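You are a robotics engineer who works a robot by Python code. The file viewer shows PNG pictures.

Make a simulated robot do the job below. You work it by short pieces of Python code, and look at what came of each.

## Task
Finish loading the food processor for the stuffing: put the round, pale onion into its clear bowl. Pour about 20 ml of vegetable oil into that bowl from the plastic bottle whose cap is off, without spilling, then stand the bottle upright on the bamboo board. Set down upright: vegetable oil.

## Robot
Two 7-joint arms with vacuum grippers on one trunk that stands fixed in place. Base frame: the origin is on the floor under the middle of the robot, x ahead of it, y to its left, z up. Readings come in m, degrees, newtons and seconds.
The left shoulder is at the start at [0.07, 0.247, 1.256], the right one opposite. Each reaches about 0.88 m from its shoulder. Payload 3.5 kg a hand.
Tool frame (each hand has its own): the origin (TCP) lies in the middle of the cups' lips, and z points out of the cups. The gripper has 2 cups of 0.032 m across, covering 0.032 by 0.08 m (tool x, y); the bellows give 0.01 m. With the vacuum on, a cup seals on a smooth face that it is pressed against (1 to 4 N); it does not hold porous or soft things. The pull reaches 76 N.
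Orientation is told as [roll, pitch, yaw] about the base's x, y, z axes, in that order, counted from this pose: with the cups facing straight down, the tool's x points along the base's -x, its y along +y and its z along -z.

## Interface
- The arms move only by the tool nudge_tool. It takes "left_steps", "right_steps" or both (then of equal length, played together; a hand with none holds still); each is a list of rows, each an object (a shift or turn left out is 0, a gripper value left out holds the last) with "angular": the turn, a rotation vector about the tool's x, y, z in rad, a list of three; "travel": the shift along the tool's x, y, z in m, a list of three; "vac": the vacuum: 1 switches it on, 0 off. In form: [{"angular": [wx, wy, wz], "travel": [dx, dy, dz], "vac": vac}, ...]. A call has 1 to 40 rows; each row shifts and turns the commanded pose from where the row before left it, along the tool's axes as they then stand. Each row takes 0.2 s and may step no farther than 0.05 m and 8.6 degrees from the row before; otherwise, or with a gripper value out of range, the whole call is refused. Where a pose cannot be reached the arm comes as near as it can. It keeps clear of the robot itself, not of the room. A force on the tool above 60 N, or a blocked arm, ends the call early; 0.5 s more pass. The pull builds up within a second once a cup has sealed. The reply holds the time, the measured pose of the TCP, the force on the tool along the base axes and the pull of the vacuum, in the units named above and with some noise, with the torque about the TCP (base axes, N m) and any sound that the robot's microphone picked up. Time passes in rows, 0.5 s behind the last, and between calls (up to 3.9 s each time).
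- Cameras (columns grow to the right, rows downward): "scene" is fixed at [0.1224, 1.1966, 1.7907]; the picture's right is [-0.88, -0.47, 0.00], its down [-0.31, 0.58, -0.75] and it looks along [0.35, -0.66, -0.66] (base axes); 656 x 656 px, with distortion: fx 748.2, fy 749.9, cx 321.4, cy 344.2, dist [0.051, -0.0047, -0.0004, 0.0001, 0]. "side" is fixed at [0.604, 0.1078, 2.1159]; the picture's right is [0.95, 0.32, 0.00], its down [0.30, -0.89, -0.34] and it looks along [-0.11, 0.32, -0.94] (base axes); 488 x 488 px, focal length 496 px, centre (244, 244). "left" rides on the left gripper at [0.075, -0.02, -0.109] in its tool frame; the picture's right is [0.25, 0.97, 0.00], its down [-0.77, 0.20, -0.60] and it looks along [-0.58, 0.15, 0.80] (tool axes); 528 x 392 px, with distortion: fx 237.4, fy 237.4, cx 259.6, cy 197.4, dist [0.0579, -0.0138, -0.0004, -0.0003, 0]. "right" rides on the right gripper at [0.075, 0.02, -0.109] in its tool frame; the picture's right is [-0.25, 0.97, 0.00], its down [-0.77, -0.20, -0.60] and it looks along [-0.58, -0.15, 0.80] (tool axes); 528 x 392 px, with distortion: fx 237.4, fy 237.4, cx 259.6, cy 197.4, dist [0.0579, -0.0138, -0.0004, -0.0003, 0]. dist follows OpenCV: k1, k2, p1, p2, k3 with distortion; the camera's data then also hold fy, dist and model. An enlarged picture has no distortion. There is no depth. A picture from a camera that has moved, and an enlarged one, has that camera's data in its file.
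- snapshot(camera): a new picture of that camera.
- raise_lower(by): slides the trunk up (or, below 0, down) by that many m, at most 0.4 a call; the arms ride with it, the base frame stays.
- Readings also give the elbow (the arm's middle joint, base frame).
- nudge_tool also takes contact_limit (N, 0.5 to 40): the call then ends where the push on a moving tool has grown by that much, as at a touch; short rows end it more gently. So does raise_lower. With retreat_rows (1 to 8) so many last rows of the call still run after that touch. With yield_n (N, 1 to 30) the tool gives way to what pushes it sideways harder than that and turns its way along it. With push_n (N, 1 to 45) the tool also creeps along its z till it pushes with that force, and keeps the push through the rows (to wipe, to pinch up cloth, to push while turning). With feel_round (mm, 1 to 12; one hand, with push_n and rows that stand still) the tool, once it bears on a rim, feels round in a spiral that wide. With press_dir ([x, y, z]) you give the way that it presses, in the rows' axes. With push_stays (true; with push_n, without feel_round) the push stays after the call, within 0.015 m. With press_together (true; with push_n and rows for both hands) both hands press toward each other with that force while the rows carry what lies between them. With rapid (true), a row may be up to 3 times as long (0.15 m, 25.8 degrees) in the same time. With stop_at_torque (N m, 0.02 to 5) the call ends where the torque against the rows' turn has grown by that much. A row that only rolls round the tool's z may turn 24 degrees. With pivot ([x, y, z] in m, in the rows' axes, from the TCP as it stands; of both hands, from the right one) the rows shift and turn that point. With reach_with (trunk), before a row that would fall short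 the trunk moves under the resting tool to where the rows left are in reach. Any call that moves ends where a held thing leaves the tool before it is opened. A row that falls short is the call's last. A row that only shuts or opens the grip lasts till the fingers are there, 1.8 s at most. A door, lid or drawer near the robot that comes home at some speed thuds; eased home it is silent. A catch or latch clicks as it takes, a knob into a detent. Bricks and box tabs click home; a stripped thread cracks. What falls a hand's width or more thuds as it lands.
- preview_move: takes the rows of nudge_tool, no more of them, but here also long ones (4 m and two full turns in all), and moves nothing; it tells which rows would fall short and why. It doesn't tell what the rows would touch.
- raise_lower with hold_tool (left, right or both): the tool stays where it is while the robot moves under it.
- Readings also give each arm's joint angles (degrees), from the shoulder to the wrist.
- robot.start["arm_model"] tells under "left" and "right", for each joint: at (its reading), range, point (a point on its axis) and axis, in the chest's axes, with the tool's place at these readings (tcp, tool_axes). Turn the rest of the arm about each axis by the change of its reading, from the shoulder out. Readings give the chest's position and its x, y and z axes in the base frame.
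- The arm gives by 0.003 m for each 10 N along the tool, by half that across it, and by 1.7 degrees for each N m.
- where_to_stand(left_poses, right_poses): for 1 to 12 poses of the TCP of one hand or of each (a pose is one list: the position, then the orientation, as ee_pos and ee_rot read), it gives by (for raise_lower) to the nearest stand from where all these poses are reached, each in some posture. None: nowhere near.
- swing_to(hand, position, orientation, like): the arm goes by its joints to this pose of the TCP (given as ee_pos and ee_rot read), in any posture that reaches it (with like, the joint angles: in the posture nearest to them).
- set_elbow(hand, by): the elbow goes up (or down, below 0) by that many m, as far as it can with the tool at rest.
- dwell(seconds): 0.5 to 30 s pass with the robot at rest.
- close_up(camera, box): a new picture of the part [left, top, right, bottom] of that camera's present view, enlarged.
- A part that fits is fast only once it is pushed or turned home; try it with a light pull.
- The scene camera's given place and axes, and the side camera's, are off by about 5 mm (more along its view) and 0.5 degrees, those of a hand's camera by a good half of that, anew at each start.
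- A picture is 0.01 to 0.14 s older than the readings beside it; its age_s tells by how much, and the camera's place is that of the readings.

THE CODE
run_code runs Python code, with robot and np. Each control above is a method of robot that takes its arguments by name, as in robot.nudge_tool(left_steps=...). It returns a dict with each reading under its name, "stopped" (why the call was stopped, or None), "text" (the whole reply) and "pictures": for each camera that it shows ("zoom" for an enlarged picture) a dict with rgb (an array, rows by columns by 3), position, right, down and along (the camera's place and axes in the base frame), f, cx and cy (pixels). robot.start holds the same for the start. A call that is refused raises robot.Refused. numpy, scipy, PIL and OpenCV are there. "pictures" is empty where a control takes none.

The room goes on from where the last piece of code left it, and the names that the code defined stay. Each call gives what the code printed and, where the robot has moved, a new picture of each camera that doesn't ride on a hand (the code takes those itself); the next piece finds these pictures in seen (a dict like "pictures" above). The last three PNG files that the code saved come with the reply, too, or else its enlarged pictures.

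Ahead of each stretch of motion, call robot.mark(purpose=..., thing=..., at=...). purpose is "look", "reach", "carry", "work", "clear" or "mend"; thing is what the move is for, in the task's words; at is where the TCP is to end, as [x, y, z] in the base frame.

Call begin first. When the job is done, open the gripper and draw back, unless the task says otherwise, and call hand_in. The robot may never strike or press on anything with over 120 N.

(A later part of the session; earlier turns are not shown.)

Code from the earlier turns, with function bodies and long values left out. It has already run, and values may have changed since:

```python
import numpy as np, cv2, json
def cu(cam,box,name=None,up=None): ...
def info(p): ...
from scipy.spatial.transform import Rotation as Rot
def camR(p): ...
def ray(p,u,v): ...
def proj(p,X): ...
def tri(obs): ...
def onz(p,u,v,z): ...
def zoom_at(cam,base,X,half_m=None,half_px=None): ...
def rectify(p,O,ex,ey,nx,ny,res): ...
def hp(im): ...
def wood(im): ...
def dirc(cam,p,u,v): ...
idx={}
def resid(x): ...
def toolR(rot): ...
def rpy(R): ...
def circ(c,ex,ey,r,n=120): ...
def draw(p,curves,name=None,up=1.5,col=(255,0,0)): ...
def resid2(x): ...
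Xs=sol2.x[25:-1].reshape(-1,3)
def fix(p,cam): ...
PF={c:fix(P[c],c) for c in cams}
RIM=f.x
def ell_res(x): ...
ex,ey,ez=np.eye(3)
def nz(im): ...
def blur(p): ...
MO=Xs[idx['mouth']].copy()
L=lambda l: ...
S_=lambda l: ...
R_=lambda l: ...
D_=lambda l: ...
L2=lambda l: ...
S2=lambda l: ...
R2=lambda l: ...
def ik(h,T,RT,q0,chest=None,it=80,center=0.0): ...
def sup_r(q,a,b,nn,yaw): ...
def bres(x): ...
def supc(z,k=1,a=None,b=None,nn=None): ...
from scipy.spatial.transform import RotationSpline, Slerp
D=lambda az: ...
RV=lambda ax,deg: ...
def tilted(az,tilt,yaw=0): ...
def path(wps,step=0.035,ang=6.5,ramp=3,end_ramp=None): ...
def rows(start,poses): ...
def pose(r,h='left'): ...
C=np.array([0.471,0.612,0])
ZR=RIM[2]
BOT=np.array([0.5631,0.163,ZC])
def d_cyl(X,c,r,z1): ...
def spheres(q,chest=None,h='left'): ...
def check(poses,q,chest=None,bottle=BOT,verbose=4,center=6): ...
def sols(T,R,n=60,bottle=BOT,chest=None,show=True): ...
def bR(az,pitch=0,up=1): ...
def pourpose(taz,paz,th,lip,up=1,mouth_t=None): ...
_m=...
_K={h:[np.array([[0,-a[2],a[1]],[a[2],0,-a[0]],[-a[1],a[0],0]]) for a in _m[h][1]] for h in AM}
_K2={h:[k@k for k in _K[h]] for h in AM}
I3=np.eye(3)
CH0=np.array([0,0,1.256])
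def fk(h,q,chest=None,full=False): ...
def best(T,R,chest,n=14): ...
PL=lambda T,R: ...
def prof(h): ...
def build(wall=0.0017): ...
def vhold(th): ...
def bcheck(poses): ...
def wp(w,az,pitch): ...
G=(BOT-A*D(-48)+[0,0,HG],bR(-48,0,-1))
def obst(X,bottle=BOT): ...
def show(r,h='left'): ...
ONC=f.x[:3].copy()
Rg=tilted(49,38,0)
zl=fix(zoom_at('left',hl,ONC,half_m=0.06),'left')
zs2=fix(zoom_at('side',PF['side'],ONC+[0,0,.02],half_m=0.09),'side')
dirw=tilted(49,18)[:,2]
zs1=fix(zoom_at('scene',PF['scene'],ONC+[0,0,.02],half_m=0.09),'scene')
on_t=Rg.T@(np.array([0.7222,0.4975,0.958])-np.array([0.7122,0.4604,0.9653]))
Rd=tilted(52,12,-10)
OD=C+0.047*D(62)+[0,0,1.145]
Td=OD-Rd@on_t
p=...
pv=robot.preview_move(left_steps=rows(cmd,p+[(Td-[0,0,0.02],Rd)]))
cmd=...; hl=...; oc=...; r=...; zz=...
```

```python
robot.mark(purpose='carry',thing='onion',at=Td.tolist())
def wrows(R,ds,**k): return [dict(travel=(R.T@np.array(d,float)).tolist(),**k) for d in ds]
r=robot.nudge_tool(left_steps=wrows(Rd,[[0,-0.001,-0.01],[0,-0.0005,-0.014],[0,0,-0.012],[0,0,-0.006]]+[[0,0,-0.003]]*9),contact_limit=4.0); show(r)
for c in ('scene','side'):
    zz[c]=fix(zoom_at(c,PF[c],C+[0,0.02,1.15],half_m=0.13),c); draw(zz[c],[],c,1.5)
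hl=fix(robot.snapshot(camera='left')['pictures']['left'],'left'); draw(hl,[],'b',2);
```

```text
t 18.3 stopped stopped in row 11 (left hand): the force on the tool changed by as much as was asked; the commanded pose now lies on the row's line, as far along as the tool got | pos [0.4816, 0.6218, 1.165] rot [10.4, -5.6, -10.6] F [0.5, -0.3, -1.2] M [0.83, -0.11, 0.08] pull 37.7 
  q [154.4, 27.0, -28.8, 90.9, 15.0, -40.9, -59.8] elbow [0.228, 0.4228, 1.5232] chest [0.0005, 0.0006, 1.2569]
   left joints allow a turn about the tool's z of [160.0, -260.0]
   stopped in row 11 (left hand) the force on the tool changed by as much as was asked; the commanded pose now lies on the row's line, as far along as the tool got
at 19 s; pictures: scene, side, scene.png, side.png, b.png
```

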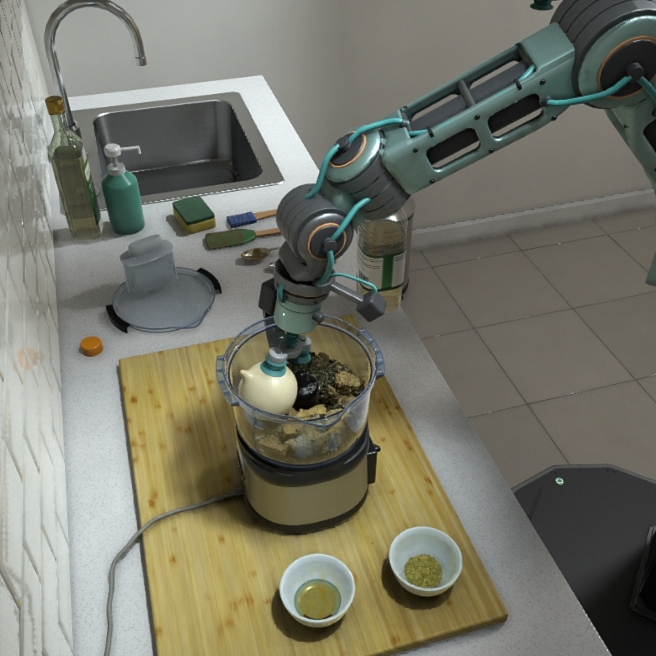

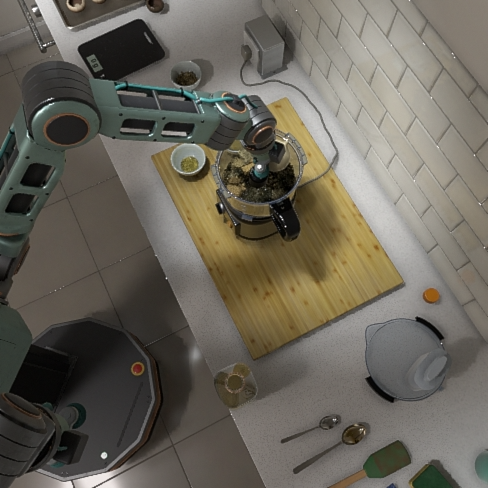

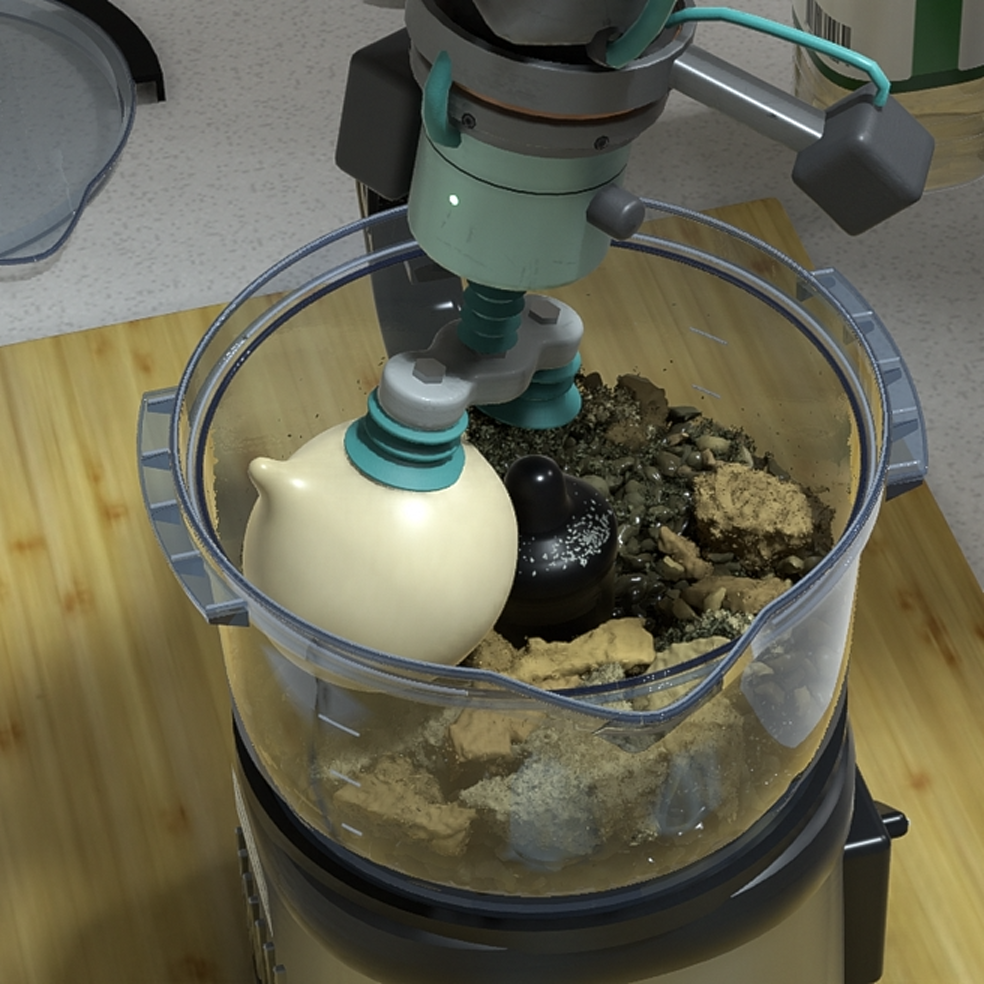

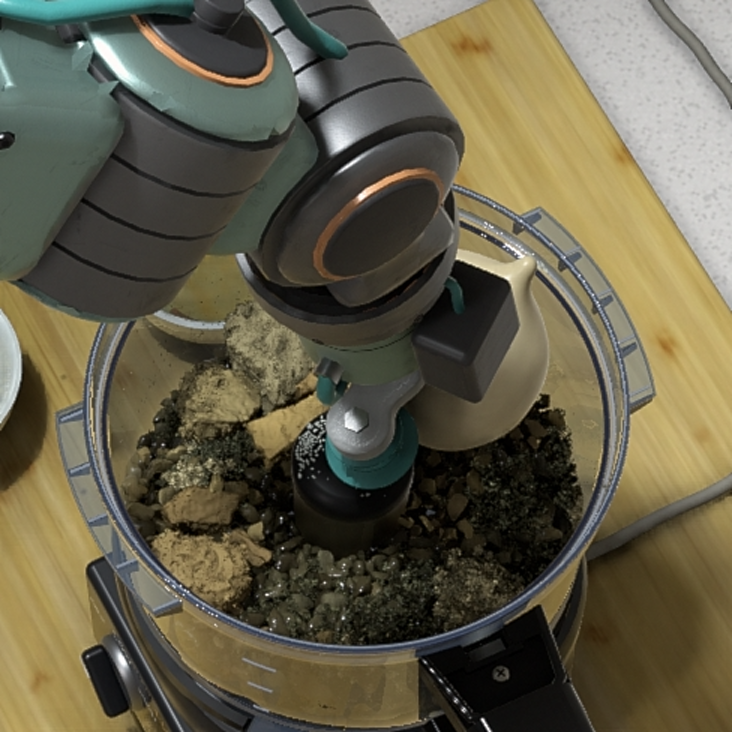

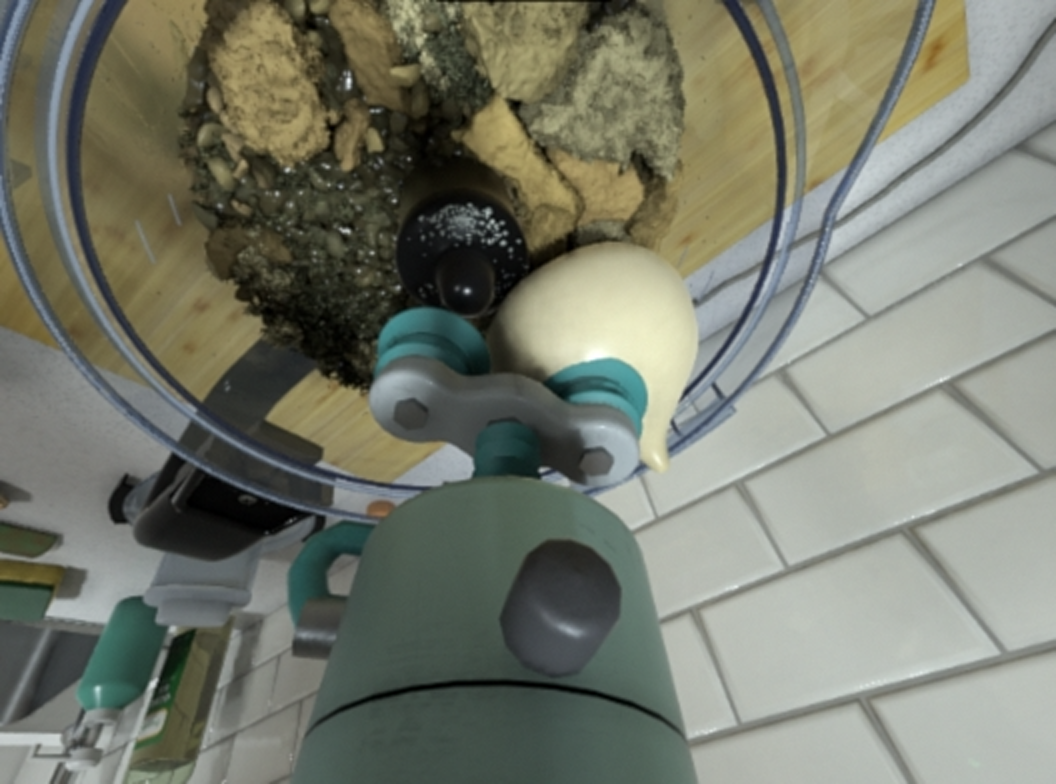

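```python
cmd=(pose(r)[0],Rd)
up=[[0,0,0.004],[-0.001,-0.002,0.012],[-0.002,-0.006,0.02],[-0.002,-0.014,0.02],[-0.002,-0.02,0.012]]
robot.mark(purpose='clear',thing='onion',at=(cmd[0]+np.sum(up,0)).tolist())
r=robot.nudge_tool(left_steps=[{'vac':0}]*3+wrows(Rd,up)); show(r); cmd=(cmd[0]+np.sum(up,0),Rd)
for c in ('scene',):
    zz[c]=fix(zoom_at(c,PF[c],C+[0,0.02,1.15],half_m=0.13),c); draw(zz[c],[circ(RIM[:3],ex,ey,RIM[3])],c,1.5)
hl=fix(robot.snapshot(camera='left')['pictures']['left'],'left'); draw(hl,[circ(RIM[:3],ex,ey,RIM[3])],'b',2);
Gpre=(G[0]-0.04*G[1][:,2],G[1])
q0=np.array(r['left_joint angles'])
for seed in ([95,52,25,115,-65,0,-20],[85,62,42,115,-50,-5,-21]):
    qp,e=ik('left',*Gpre,seed); print(qp.round(1),e)
    for t in np.linspace(0,1,11):
        q=q0+(qp-q0)*t; X,r_,nm=spheres(q); T,R,pj,_=fk('left',q,None,True)
        print(T.round(3),pj[3].round(2),{k:(round((d-r_).min(),3).item(),nm[(d-r_).argmin()]) for k,d in obst(X).items()})
```

```text
t 22.0 stopped None | pos [0.4755, 0.5794, 1.2335] rot [10.8, -5.5, -10.6] F [0.0, 0.3, -0.8] M [-0.01, 0.02, 0.01] pull 0.0 
  q [161.7, 19.6, -28.1, 94.8, 16.9, -46.8, -57.5] elbow [0.2025, 0.3813, 1.5638] chest [-0.0002, 0.0004, 1.2547]
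   left joints allow a turn about the tool's z of [150.0, -260.0]
[ 92.7  54.7  21.1 113.6 -64.1  -2.8 -20.1] 3.6978593532572943e-07
[0.475 0.579 1.235] [0.2  0.38 1.56] {'bowl': (0.062, 'cup'), 'handle': (0.083, 'cup'), 'panel': (0.204, 'cup'), 'counter': (0.295, 'cup'), 'bottle': (0.357, 'cup')}
[0.507 0.532 1.163] [0.23 0.4  1.54] {'bowl': (-0.007, 'cup'), 'handle': (0.007, 'cup'), 'panel': (0.137, 'cup'), 'counter': (0.226, 'cup'), 'bottle': (0.291, 'cup')}
[0.526 0.478 1.098] [0.26 0.42 1.51] {'bowl': (-0.014, 'body'), 'handle': (-0.011, 'cup'), 'panel': (0.086, 'cup'), 'counter': (0.161, 'cup'), 'bottle': (0.232, 'cup')}
[0.532 0.419 1.044] [0.29 0.43 1.47] {'bowl': (0.007, 'flange'), 'handle': (0.009, 'flange'), 'panel': (0.084, 'cup'), 'counter': (0.103, 'cup'), 'bottle': (0.176, 'cup')}
[0.531 0.36  1.004] [0.3  0.45 1.44] {'bowl': (0.003, 'wrist'), 'handle': (0.015, 'wrist'), 'panel': (0.075, 'cam'), 'counter': (0.058, 'cup'), 'bottle': (0.122, 'cup')}
[0.524 0.306 0.98 ] [0.31 0.46 1.4 ] {'bowl': (-0.0, 'fore'), 'handle': (0.039, 'wrist'), 'panel': (0.077, 'wrist'), 'counter': (0.028, 'cup'), 'bottle': (0.076, 'cup')}
[0.517 0.261 0.969] [0.32 0.48 1.37] {'bowl': (0.01, 'fore'), 'handle': (0.065, 'wrist'), 'panel': (0.058, 'wrist'), 'counter': (0.013, 'cup'), 'bottle': (0.042, 'cup')}
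[0.511 0.228 0.971] [0.32 0.49 1.33] {'bowl': (0.022, 'fore'), 'handle': (0.089, 'wrist'), 'panel': (0.037, 'fore'), 'counter': (0.009, 'cup'), 'bottle': (0.022, 'cup')}
[0.508 0.21  0.98 ] [0.31 0.51 1.3 ] {'bowl': (0.03, 'fore'), 'handle': (0.113, 'wrist'), 'panel': (0.023, 'fore'), 'counter': (0.014, 'cup'), 'bottle': (0.015, 'cup')}
[0.508 0.209 0.993] [0.3  0.52 1.27] {'bowl': (0.038, 'fore'), 'handle': (0.136, 'wrist'), 'panel': (0.029, 'fore'), 'counter': (0.024, 'cup'), 'bottle': (0.016, 'cup')}
[0.509 0.223 1.007] [0.29 0.53 1.24] {'bowl': (0.046, 'fore'), 'handle': (0.155, 'wrist'), 'panel': (0.039, 'fore'), 'counter': (0.023, 'wrist'), 'bottle': (0.028, 'cup')}
[ 82.9  63.5  39.8 114.8 -50.3  -6.5 -23.7] 1.0827876492283319e-05
[0.475 0.579 1.235] [0.2  0.38 1.56] {'bowl': (0.062, 'cup'), 'handle': (0.083, 'cup'), 'panel': (0.204, 'cup'), 'counter': (0.295, 'cup'), 'bottle': (0.357, 'cup')}
[0.508 0.524 1.153] [0.24 0.4  1.53] {'bowl': (-0.015, 'cup'), 'handle': (-0.003, 'cup'), 'panel': (0.129, 'cup'), 'counter': (0.216, 'cup'), 'bottle': (0.281, 'cup')}
[0.523 0.461 1.08 ] [0.27 0.42 1.5 ] {'bowl': (-0.007, 'body'), 'handle': (-0.005, 'body'), 'panel': (0.076, 'cup'), 'counter': (0.142, 'cup'), 'bottle': (0.216, 'cup')}
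[0.525 0.394 1.023] [0.29 0.44 1.46] {'bowl': (0.007, 'wrist'), 'handle': (0.014, 'wrist'), 'panel': (0.083, 'body'), 'counter': (0.08, 'cup'), 'bottle': (0.155, 'cup')}
[0.519 0.331 0.983] [0.31 0.46 1.42] {'bowl': (0.011, 'wrist'), 'handle': (0.025, 'wrist'), 'panel': (0.081, 'cam'), 'counter': (0.035, 'cup'), 'bottle': (0.099, 'cup')}
[0.51  0.275 0.961] [0.31 0.48 1.37] {'bowl': (0.015, 'fore'), 'handle': (0.054, 'wrist'), 'panel': (0.073, 'wrist'), 'counter': (0.008, 'cup'), 'bottle': (0.055, 'cup')}
[0.502 0.231 0.955] [0.31 0.5  1.33] {'bowl': (0.023, 'fore'), 'handle': (0.081, 'wrist'), 'panel': (0.056, 'wrist'), 'counter': (-0.003, 'cup'), 'bottle': (0.028, 'cup')}
[0.499 0.202 0.961] [0.3  0.51 1.3 ] {'bowl': (0.029, 'fore'), 'handle': (0.103, 'wrist'), 'panel': (0.037, 'fore'), 'counter': (-0.002, 'cup'), 'bottle': (0.016, 'cup')}
[0.5   0.192 0.974] [0.29 0.53 1.26] {'bowl': (0.035, 'fore'), 'handle': (0.125, 'wrist'), 'panel': (0.033, 'fore'), 'counter': (0.007, 'cup'), 'bottle': (0.012, 'cup')}
[0.504 0.199 0.99 ] [0.27 0.54 1.23] {'bowl': (0.046, 'fore'), 'handle': (0.144, 'wrist'), 'panel': (0.036, 'fore'), 'counter': (0.021, 'cup'), 'bottle': (0.014, 'cup')}
[0.509 0.223 1.007] [0.24 0.56 1.21] {'bowl': (0.064, 'fore'), 'handle': (0.155, 'wrist'), 'panel': (0.043, 'fore'), 'counter': (0.023, 'wrist'), 'bottle': (0.028, 'cup')}
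at 22 s; pictures: scene, side, scene.png, b.png
```

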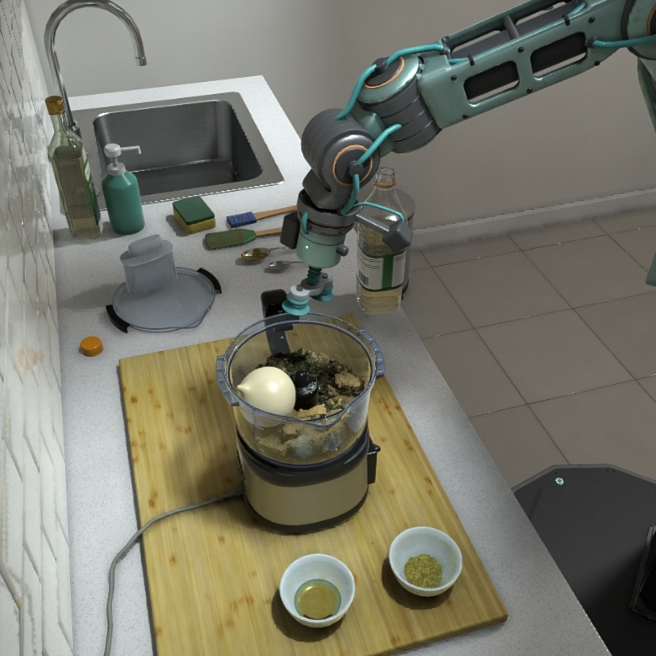

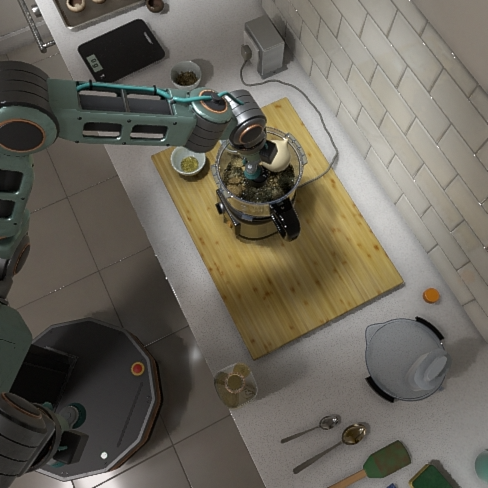

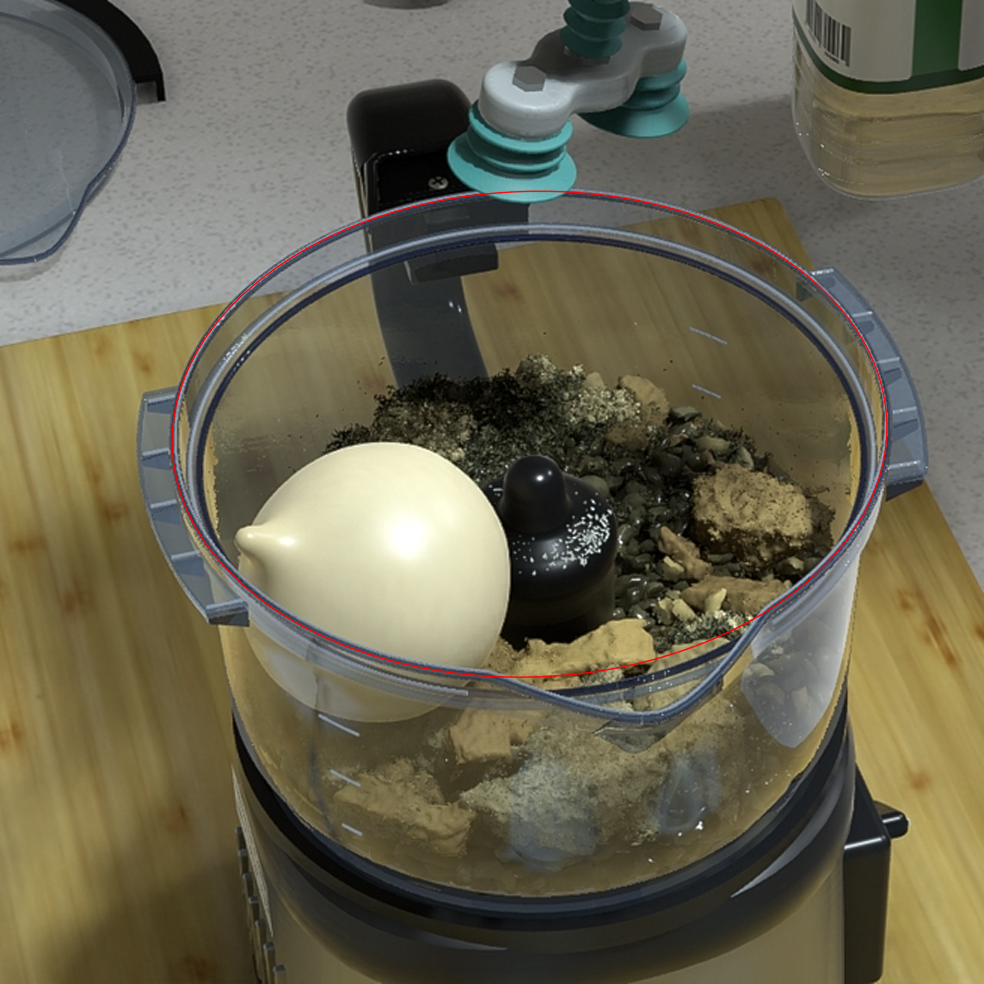

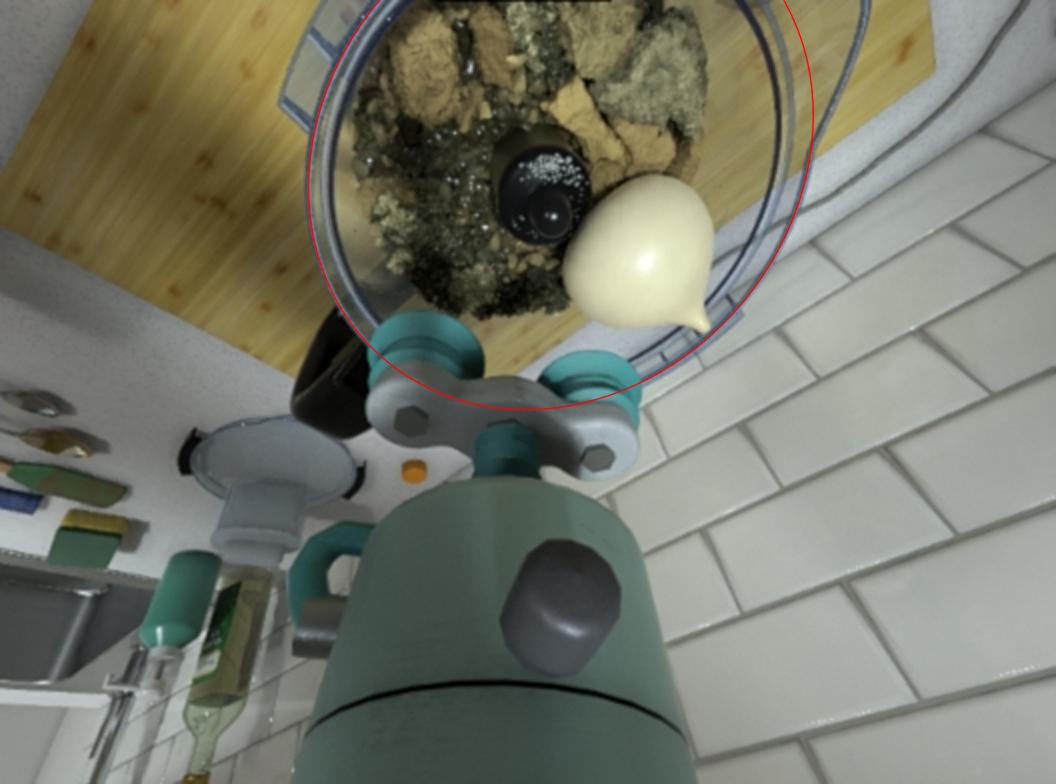

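```python
def swingcheck(qa,qb,bottle=BOT):
    w={};Ts=[]
    for t in np.linspace(0,1,21):
        q=qa+(qb-qa)*t; X,r_,nm=spheres(q); Ts.append(fk('left',q)[0])
        for k,d in obst(X,bottle).items():
            if k not in w or (d-r_).min()<w[k][0]: w[k]=(round((d-r_).min(),3).item(),nm[(d-r_).argmin()],round(t,2).item())
    return w,np.array(Ts)
for Tv,pit in (([0.47,0.25,1.12],10),([0.45,0.27,1.15],15),([0.46,0.25,1.17],8),([0.43,0.30,1.15],25)):
    Rv=bR(-48,pit,-1)
    for seed in ([110,65,25,125,-55,0,-20],):
        qv,e=ik('left',np.array(Tv),Rv,seed); w,Ts=swingcheck(q0,qv); print(Tv,qv.round(0),round(e,4),w,Ts[:,2].min().round(3))
sl=Slerp([0,1],Rot.from_matrix([cmd[1],Gpre[1]]))
p=path([cmd,(np.array([0.47,0.44,1.215]),sl(0.3).as_matrix()),(np.array([0.475,0.29,1.10]),sl(0.72).as_matrix()),(G[0]-0.03*G[1][:,2],G[1])],step=0.032,ang=7)
check(p,q0,verbose=3,center=6)
print(robot.preview_move(left_steps=rows(cmd,p+[G]))['text'],len(p))
```

```text
[0.47, 0.25, 1.12] [148.  83.   4. 134. -13.  -2. -15.] 0.0 {'bowl': (-0.044, 'cup', 0.2), 'handle': (0.022, 'body', 0.25), 'panel': (0.044, 'cup', 0.4), 'counter': (0.089, 'cup', 0.65), 'bottle': (0.071, 'cup', 0.95)} 1.043
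[0.45, 0.27, 1.15] [136. 100.  41. 138.  19.  -5.  -9.] 0.0 {'bowl': (-0.038, 'cup', 0.15), 'handle': (0.019, 'body', 0.2), 'panel': (0.052, 'cup', 0.3), 'counter': (0.091, 'cup', 0.5), 'bottle': (0.076, 'cup', 0.8)} 1.042
[0.46, 0.25, 1.17] [155. 100.  21. 138.  12.  -2. -10.] 0.0 {'bowl': (-0.048, 'cup', 0.2), 'handle': (0.025, 'body', 0.25), 'panel': (0.05, 'cup', 0.35), 'counter': (0.106, 'cup', 0.55), 'bottle': (0.078, 'cup', 0.85)} 1.058
[0.43, 0.3, 1.15] [127. 102.  61. 138.  36. -10.  -3.] 0.0 {'bowl': (-0.035, 'cup', 0.15), 'handle': (0.019, 'body', 0.2), 'panel': (0.061, 'cup', 0.25), 'counter': (0.097, 'cup', 0.5), 'bottle': (0.083, 'cup', 0.7)} 1.046
0 [0.474 0.572 1.233] [162.  20. -28.  95.  16. -47. -56.] err 0.0 elbow [0.2  0.38 1.56]
3 [0.471 0.504 1.227] [169.  25. -22. 102.  13. -50. -43.] err 0.0 elbow [0.16 0.41 1.56]
6 [0.47  0.423 1.21 ] [169.  24. -29. 111. -18. -44. -17.] err 0.0 elbow [0.15 0.41 1.57]
9 [0.472 0.352 1.162] [165.  33. -28. 121. -30. -29. -10.] err 0.0 elbow [0.17 0.45 1.53]
12 [0.475 0.29  1.1  ] [150.  45. -21. 126. -41. -12. -14.] err 0.0 elbow [0.22 0.51 1.45]
15 [0.497 0.238 1.04 ] [114.  57.   7. 121. -53.  -3. -20.] err 0.0 elbow [0.26 0.54 1.31]
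18 [0.516 0.216 1.007] [ 91.  55.  25. 113. -62.  -2. -20.] err 0.0 elbow [0.29 0.53 1.23]
{'bowl': (0.046, 'fore', 17), 'handle': (0.074, 'cup', 4), 'panel': (0.04, 'fore', 18), 'counter': (0.023, 'wrist', 18), 'bottle': (0.018, 'cup', 18)}
every row is in reach 19
at 22 s; pictures: scene, side
```

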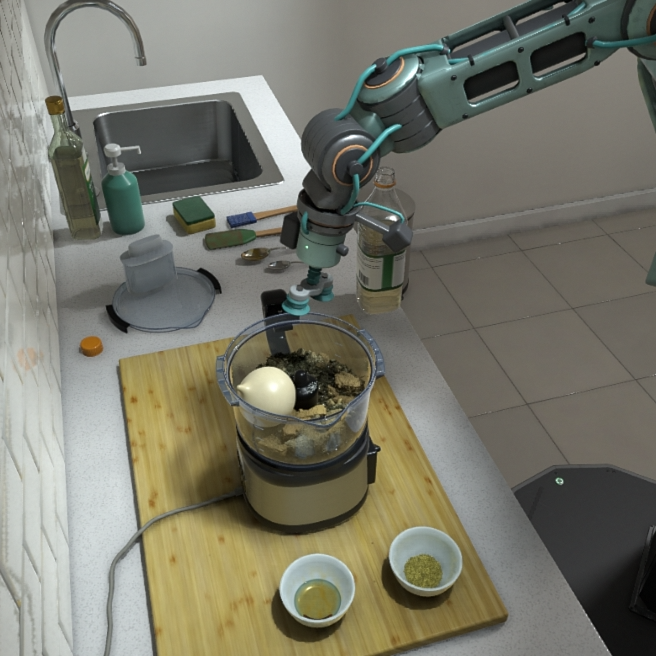

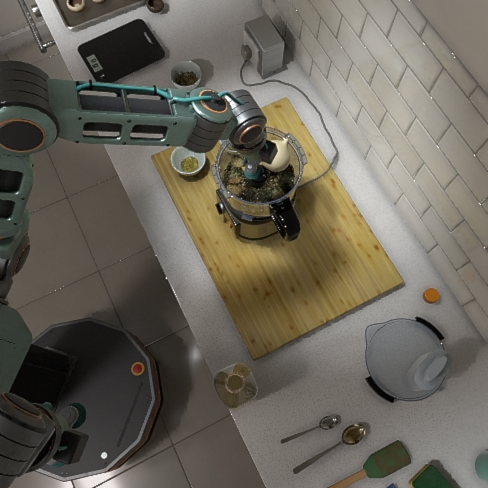

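```python
p=path([cmd,(np.array([0.47,0.44,1.212]),sl(0.27).as_matrix()),(np.array([0.475,0.285,1.09]),sl(0.72).as_matrix()),(G[0]-0.025*G[1][:,2],G[1])],step=0.03,ang=6.5)
wc=[]
for i in range(4,len(p),2):
    o=sols(*p[i],40,BOT,None,False); v=[]
    for q in o:
        X,r_,nm=spheres(q); ob=obst(X); v.append(min((ob[k]-r_).min() for k in ('bowl','panel','handle')))
    wc.append(min(v)); print(i,len(o),round(min(v),3),o[int(np.argmin(v))].round(0))
pv=robot.preview_move(left_steps=rows(cmd,p+[G])); print(pv['text'])
zb0=[fix(cu('scene',[328,180,438,290]),'scene') for _ in range(4)]
if min(wc)>0.02 and 'fall short' not in pv['text']:
    robot.mark(purpose='reach',thing='vegetable oil bottle',at=G[0].tolist())
    r=robot.nudge_tool(left_steps=rows(cmd,p)); show(r); cmd=p[-1]; print(cmd[0],rpy(cmd[1]))
    hl=fix(robot.snapshot(camera='left')['pictures']['left'],'left')
    draw(hl,[supc(z,a=.041,b=.041,nn=3) for z in (0.968,1.046)]+[supc(1.0663,a=.039,b=.039,nn=3)],'b',2)
```

```text
4 2 0.049 [160.  61.  35.  98.  82. -31. -65.]
6 2 0.055 [154.  71.  47. 106.  78. -31. -50.]
8 5 0.078 [-62.  99. -94. 114.  74. -25. -39.]
10 6 0.073 [ 57.  85. 140. 121.  59. -20. -30.]
12 8 0.047 [166.  71.  -7. 127.   3. -16. -21.]
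14 7 0.046 [131.  37. -22. 125. -65.  -4. -14.]
16 6 0.043 [112.  47.  -1. 119. -66.  -0. -18.]
18 5 0.04 [ 97.  50.  16. 114. -67.   0. -18.]
every row is in reach
t 26.4 stopped None | pos [0.5198, 0.2109, 1.0086] rot [-90.0, -0.1, 42.2] F [0.2, 0.4, -0.1] M [0.0, -0.01, 0.02] pull 0.2 
  q [93.3, 50.8, 19.8, 112.6, -66.4, 0.2, -18.8] elbow [0.306, 0.5171, 1.2387] chest [-0.0003, 0.0003, 1.2551]
   left joints allow a turn about the tool's z of [150.0, -190.0]
[0.5189 0.212  1.007 ] [-90.   0.  42.]
at 26 s; pictures: scene, side, b.png
```

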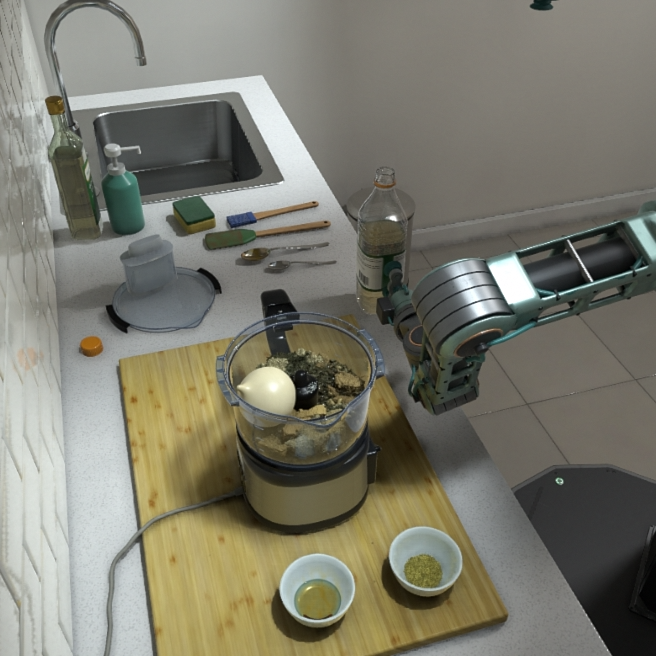

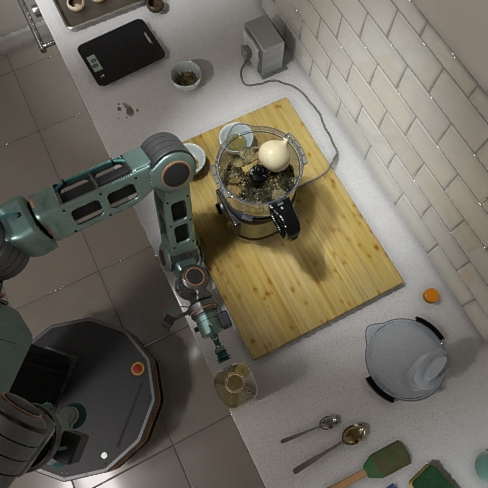

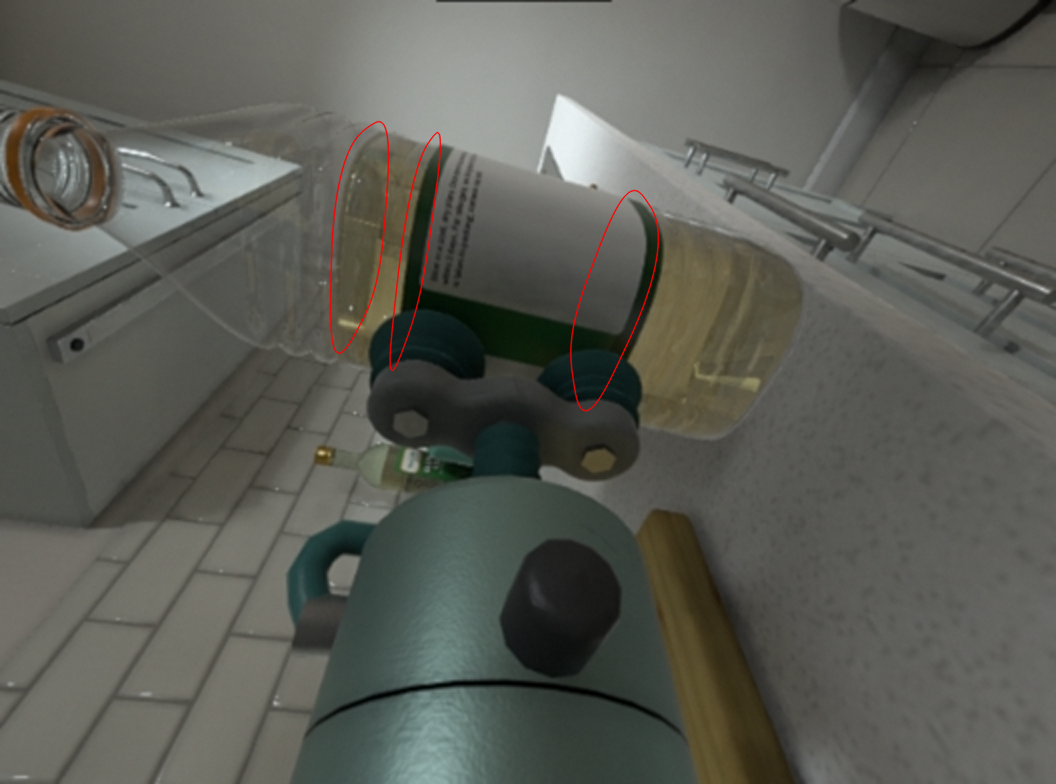

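```python
z=fix(zoom_at('side',PF['side'],G[0]+[0.005,-0.005,0.03],half_m=0.09),'side')
Tm,Rm=pose(r)
draw(z,[np.array([Tm+[0,0,.035]-0.08*Rm[:,2],Tm+[0,0,.035]+0.12*Rm[:,2]]),supc(1.046,a=.041,b=.041,nn=3)],'a',2)
lev0=fix(cu('left',[110,45,300,186]),'left'); draw(lev0,[],'b',2.5)
print(Rm.T@(BOT-Tm))
```

```text
[0.0003 0.0996 0.0646]
at 26 s; pictures: a.png, b.png
```

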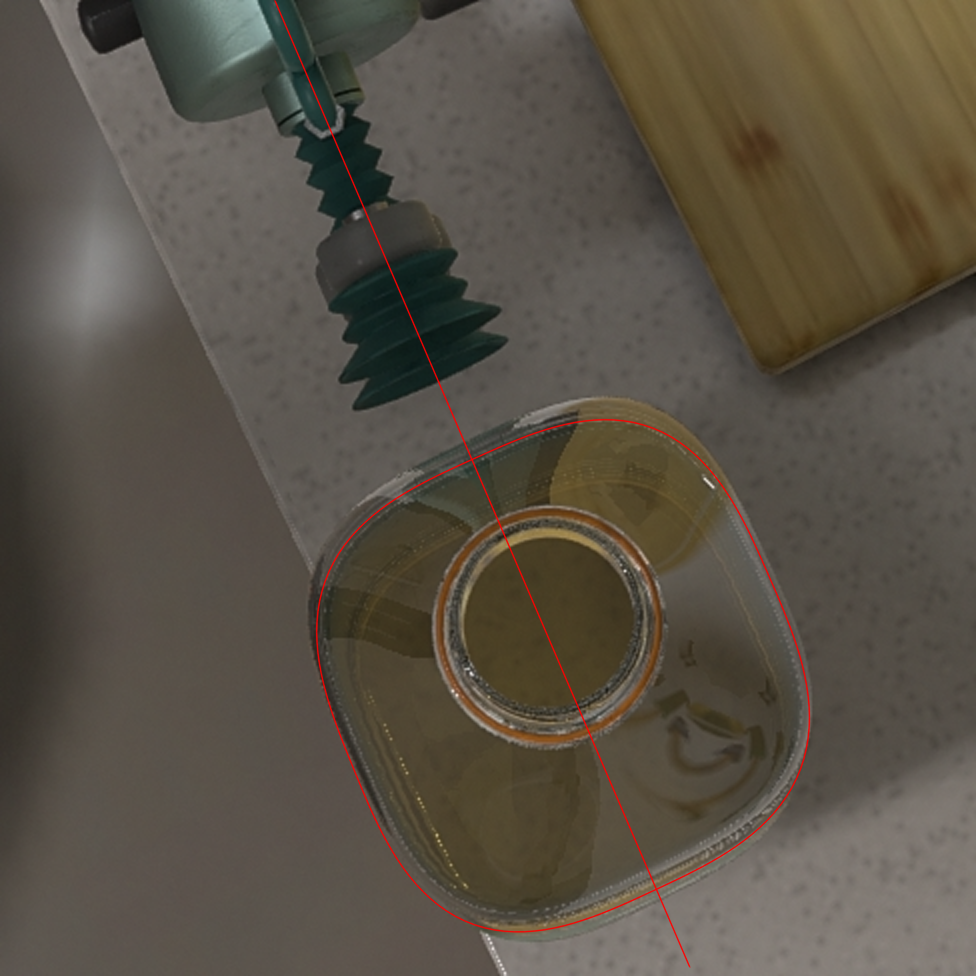

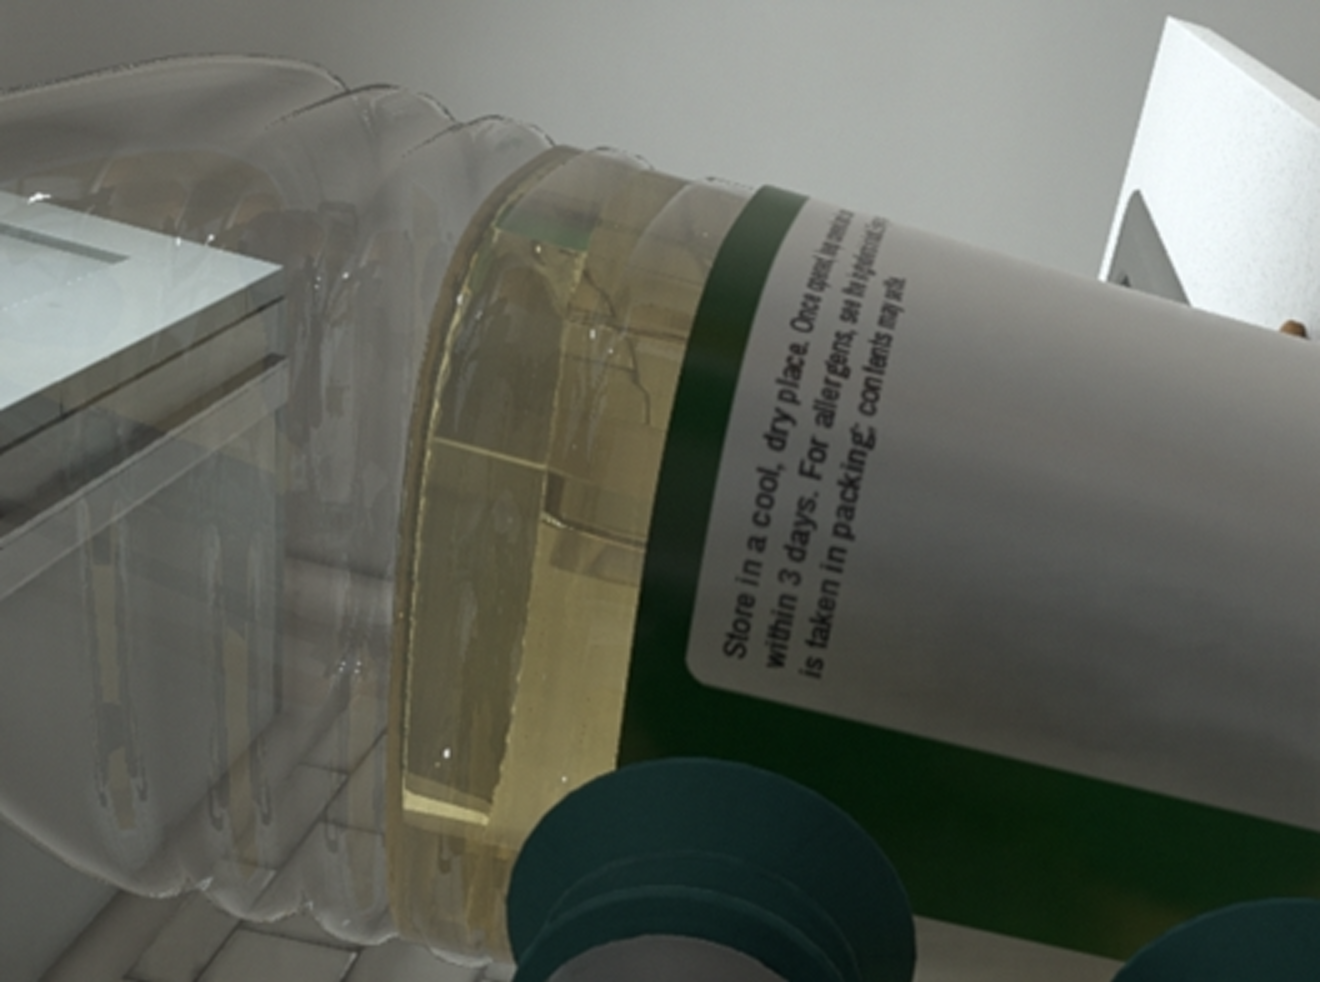

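```python
robot.mark(purpose='reach',thing='vegetable oil bottle',at=G[0].tolist())
dz_=[0.004,0.007,0.006,0.004,0.002,0.0015,0.001,0.001,0.001]
r=robot.nudge_tool(left_steps=[{'travel':[0,0.0003*(i<3),d],'vac':1} for i,d in enumerate(dz_)]+[{'vac':1}]*3); show(r)
cmd=(cmd[0]+cmd[1]@[0,0.0009,sum(dz_)],cmd[1]); print(cmd[0])
z=fix(zoom_at('side',PF['side'],G[0]+[0.005,-0.005,0.03],half_m=0.09),'side')
draw(z,[circ(MO,ex,ey,0.0152)],'a',2)
hl=fix(robot.snapshot(camera='left')['pictures']['left'],'left'); draw(hl,[],'b',2);
```

```text
t 29.2 stopped None | pos [0.5343, 0.1901, 1.0085] rot [-89.5, -0.3, 41.9] F [-0.4, 2.7, -0.2] M [-0.01, 0.06, -0.01] pull 75.3 
  q [92.6, 43.0, 24.2, 113.7, -63.4, 9.8, -20.9] elbow [0.3428, 0.4822, 1.2395] chest [0.0006, 0.0515, 1.2602]
   left_mean force [-0.09, 1.15, 0.15]
   right_mean force [0.22, -0.2, 0.05]
   left joints allow a turn about the tool's z of [160.0, -190.0]
[0.5373 0.1916 1.0061]
at 29 s; pictures: scene, side, a.png, b.png
```

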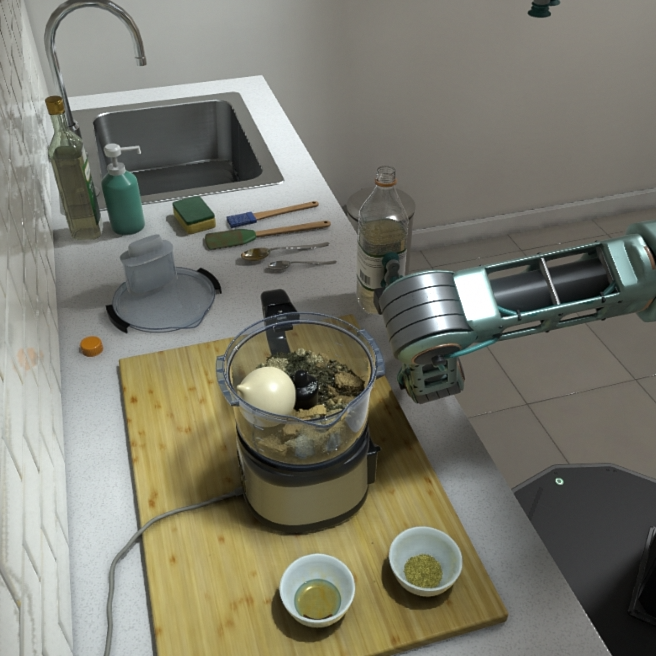

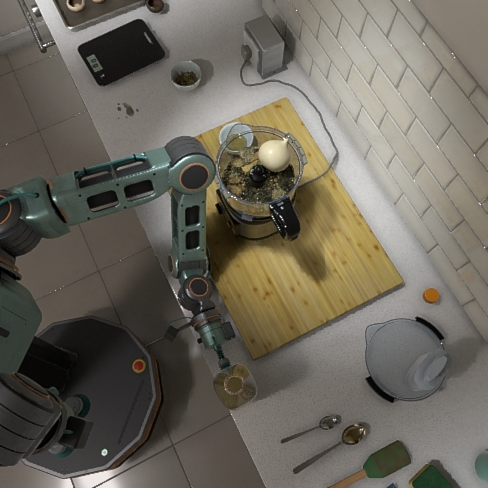

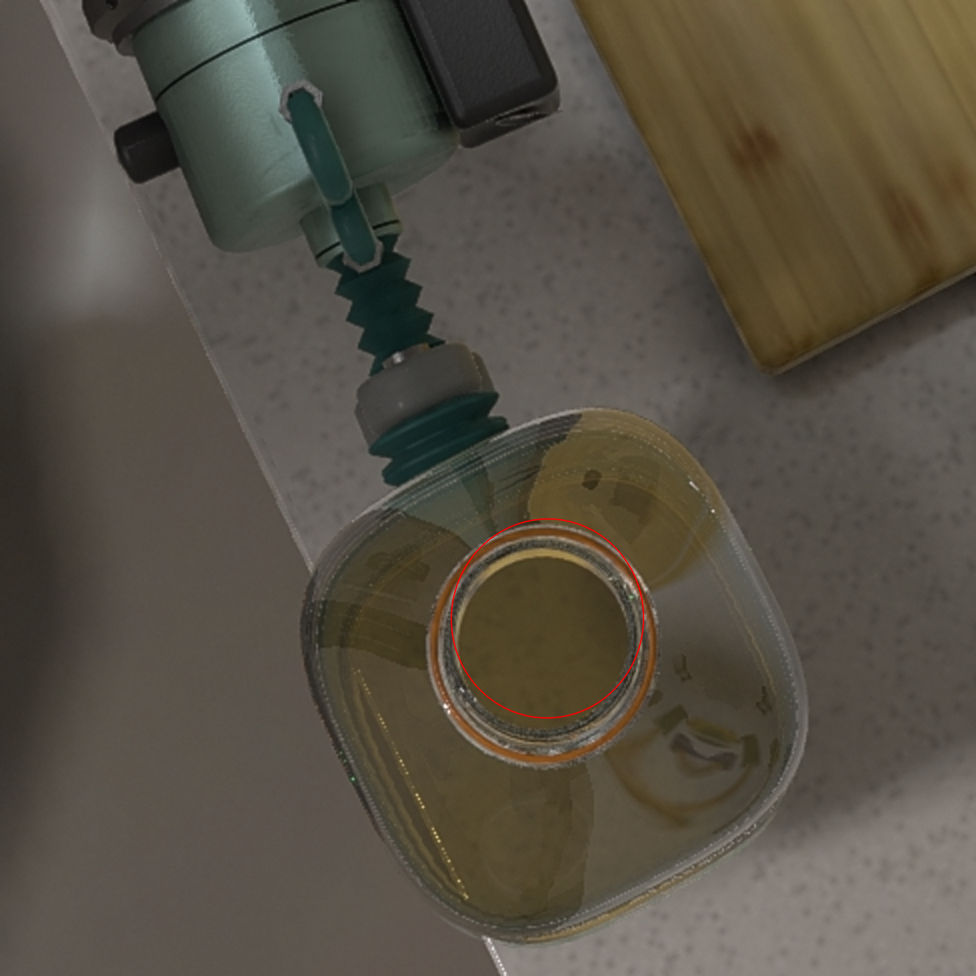

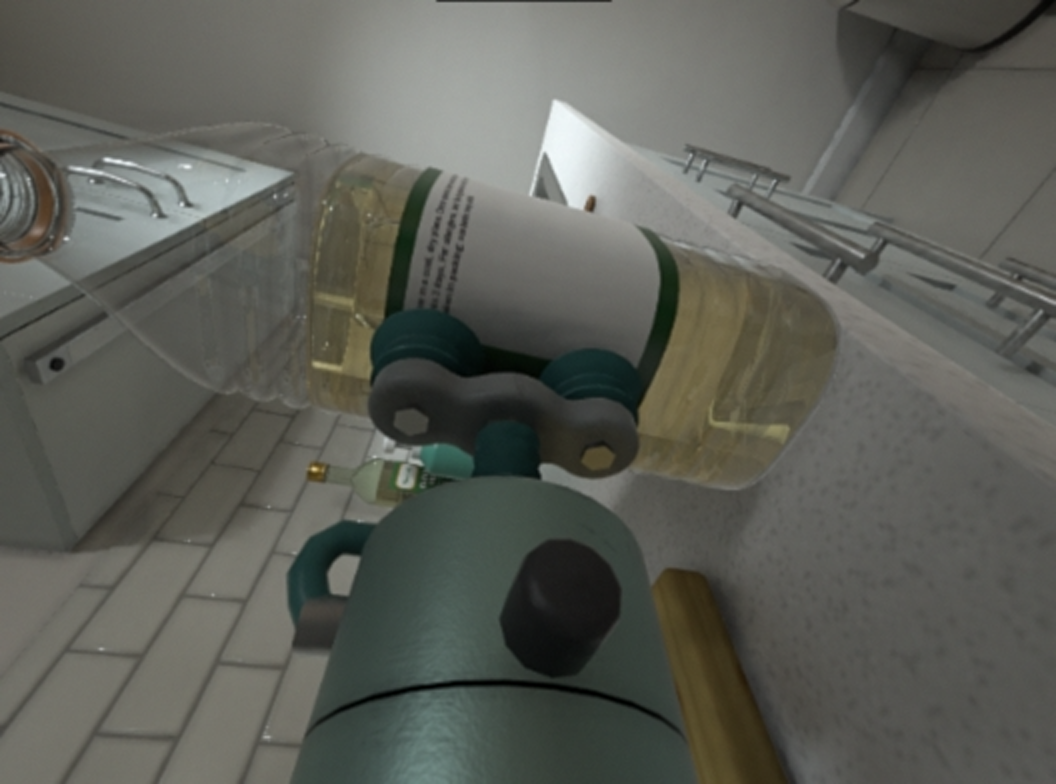

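```python
print(r['text'])
CHR=np.eye(3)
def fk(h,q,chest=None,full=False):
    p,a,at,tcp,ta=_m[h]; th=np.radians(np.asarray(q)-at); sn,cs=np.sin(th),1-np.cos(th)
    R=CHR; t=np.array(CH0 if chest is None else chest,float); pj=np.empty((7,3)); ax=np.empty((7,3))
    for i in range(7):
        pj[i]=R@p[i]+t; ax[i]=R@a[i]; R=R@(I3+sn[i]*_K[h][i]+cs[i]*_K2[h][i]); t=pj[i]-R@p[i]
    return (R@tcp+t,R@ta,pj,ax) if full else (R@tcp+t,R@ta)
def setchest(r):
    global CHR,CH0
    CHR=Rot.from_matrix(np.array(r['chest axes']).T).as_matrix(); CH0=np.array(r['chest position'])
setchest(r); print(fk('left',r['left_joint angles'])[0],np.degrees(Rot.from_matrix(CHR).as_rotvec()))
X,r_,nm=spheres(r['left_joint angles']); print({k:(round((d-r_).min(),3).item(),nm[(d-r_).argmin()]) for k,d in obst(X).items()})
print(robot.snapshot(camera='right')['pictures']['right']['position'],robot.snapshot(camera='left')['pictures']['left']['position'])
for paz in (75,80,85,90):
    Pp=pourpose(paz,paz,84,C-0.042*D(paz)+[0,0,1.207],-1)
    wps=[cmd,(G[0]+[-0.005,0,0.085],G[1]),wp([0.39,0.33,1.20],-20,12),wp([0.39,0.31,1.32],25,38),pourpose(paz-8,paz-8,66,C-0.05*D(paz-8)+[0,0,1.245],-1),Pp]
    pb=path(wps,step=0.03,ang=6); print(paz,len(pb),robot.preview_move(left_steps=rows(cmd,pb))['text'])
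```

```text
time_s: 29.2
left_ee_pos: [0.5343, 0.1901, 1.0085]
left_ee_rot: [-89.5, -0.3, 41.9]
left_contact_force: [-0.4, 2.7, -0.2]
left_mean force: [-0.09, 1.15, 0.15]
left_wrist_torque: [-0.01, 0.06, -0.01]
left_pull: 75.3
left_joint angles: [92.6, 43.0, 24.2, 113.7, -63.4, 9.8, -20.9]
left_elbow: [0.3428, 0.4822, 1.2395]
right_ee_pos: [0.3864, 0.0272, 1.4229]
right_ee_rot: [-2.1, -0.6, 0.9]
right_contact_force: [-1.2, 0.6, 0.1]
right_mean force: [0.22, -0.2, 0.05]
right_wrist_torque: [0.02, 0.0, 0.03]
right_pull: 0.1
right_joint angles: [169.1, -0.8, 54.0, 85.9, 68.5, -80.6, -15.6]
right_elbow: [0.1565, -0.2181, 1.6015]
left joints allow a turn about the tool's z of: [160.0, -190.0]
trunk travel left (down, up): [-0.752, 0.088]
chest position: [0.0006, 0.0515, 1.2602]
chest axes: [[1.0, 0.0, 0.0003], [0.0, 0.9992, -0.0408], [-0.0003, 0.0408, 0.9992]]
[0.5349 0.1904 1.0081] [-2.3382 -0.0172  0.    ]
{'bowl': (0.007, 'fore'), 'handle': (0.124, 'fore'), 'panel': (0.033, 'fore'), 'counter': (0.022, 'fore'), 'bottle': (-0.014, 'cup')}
[0.3099 0.0517 1.5326] [0.4059 0.2224 1.0272]
75 32 every row is in reach
80 33 every row is in reach
85 34 every row is in reach
90 34 every row is in reach
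at 29 s; pictures: scene, side
```

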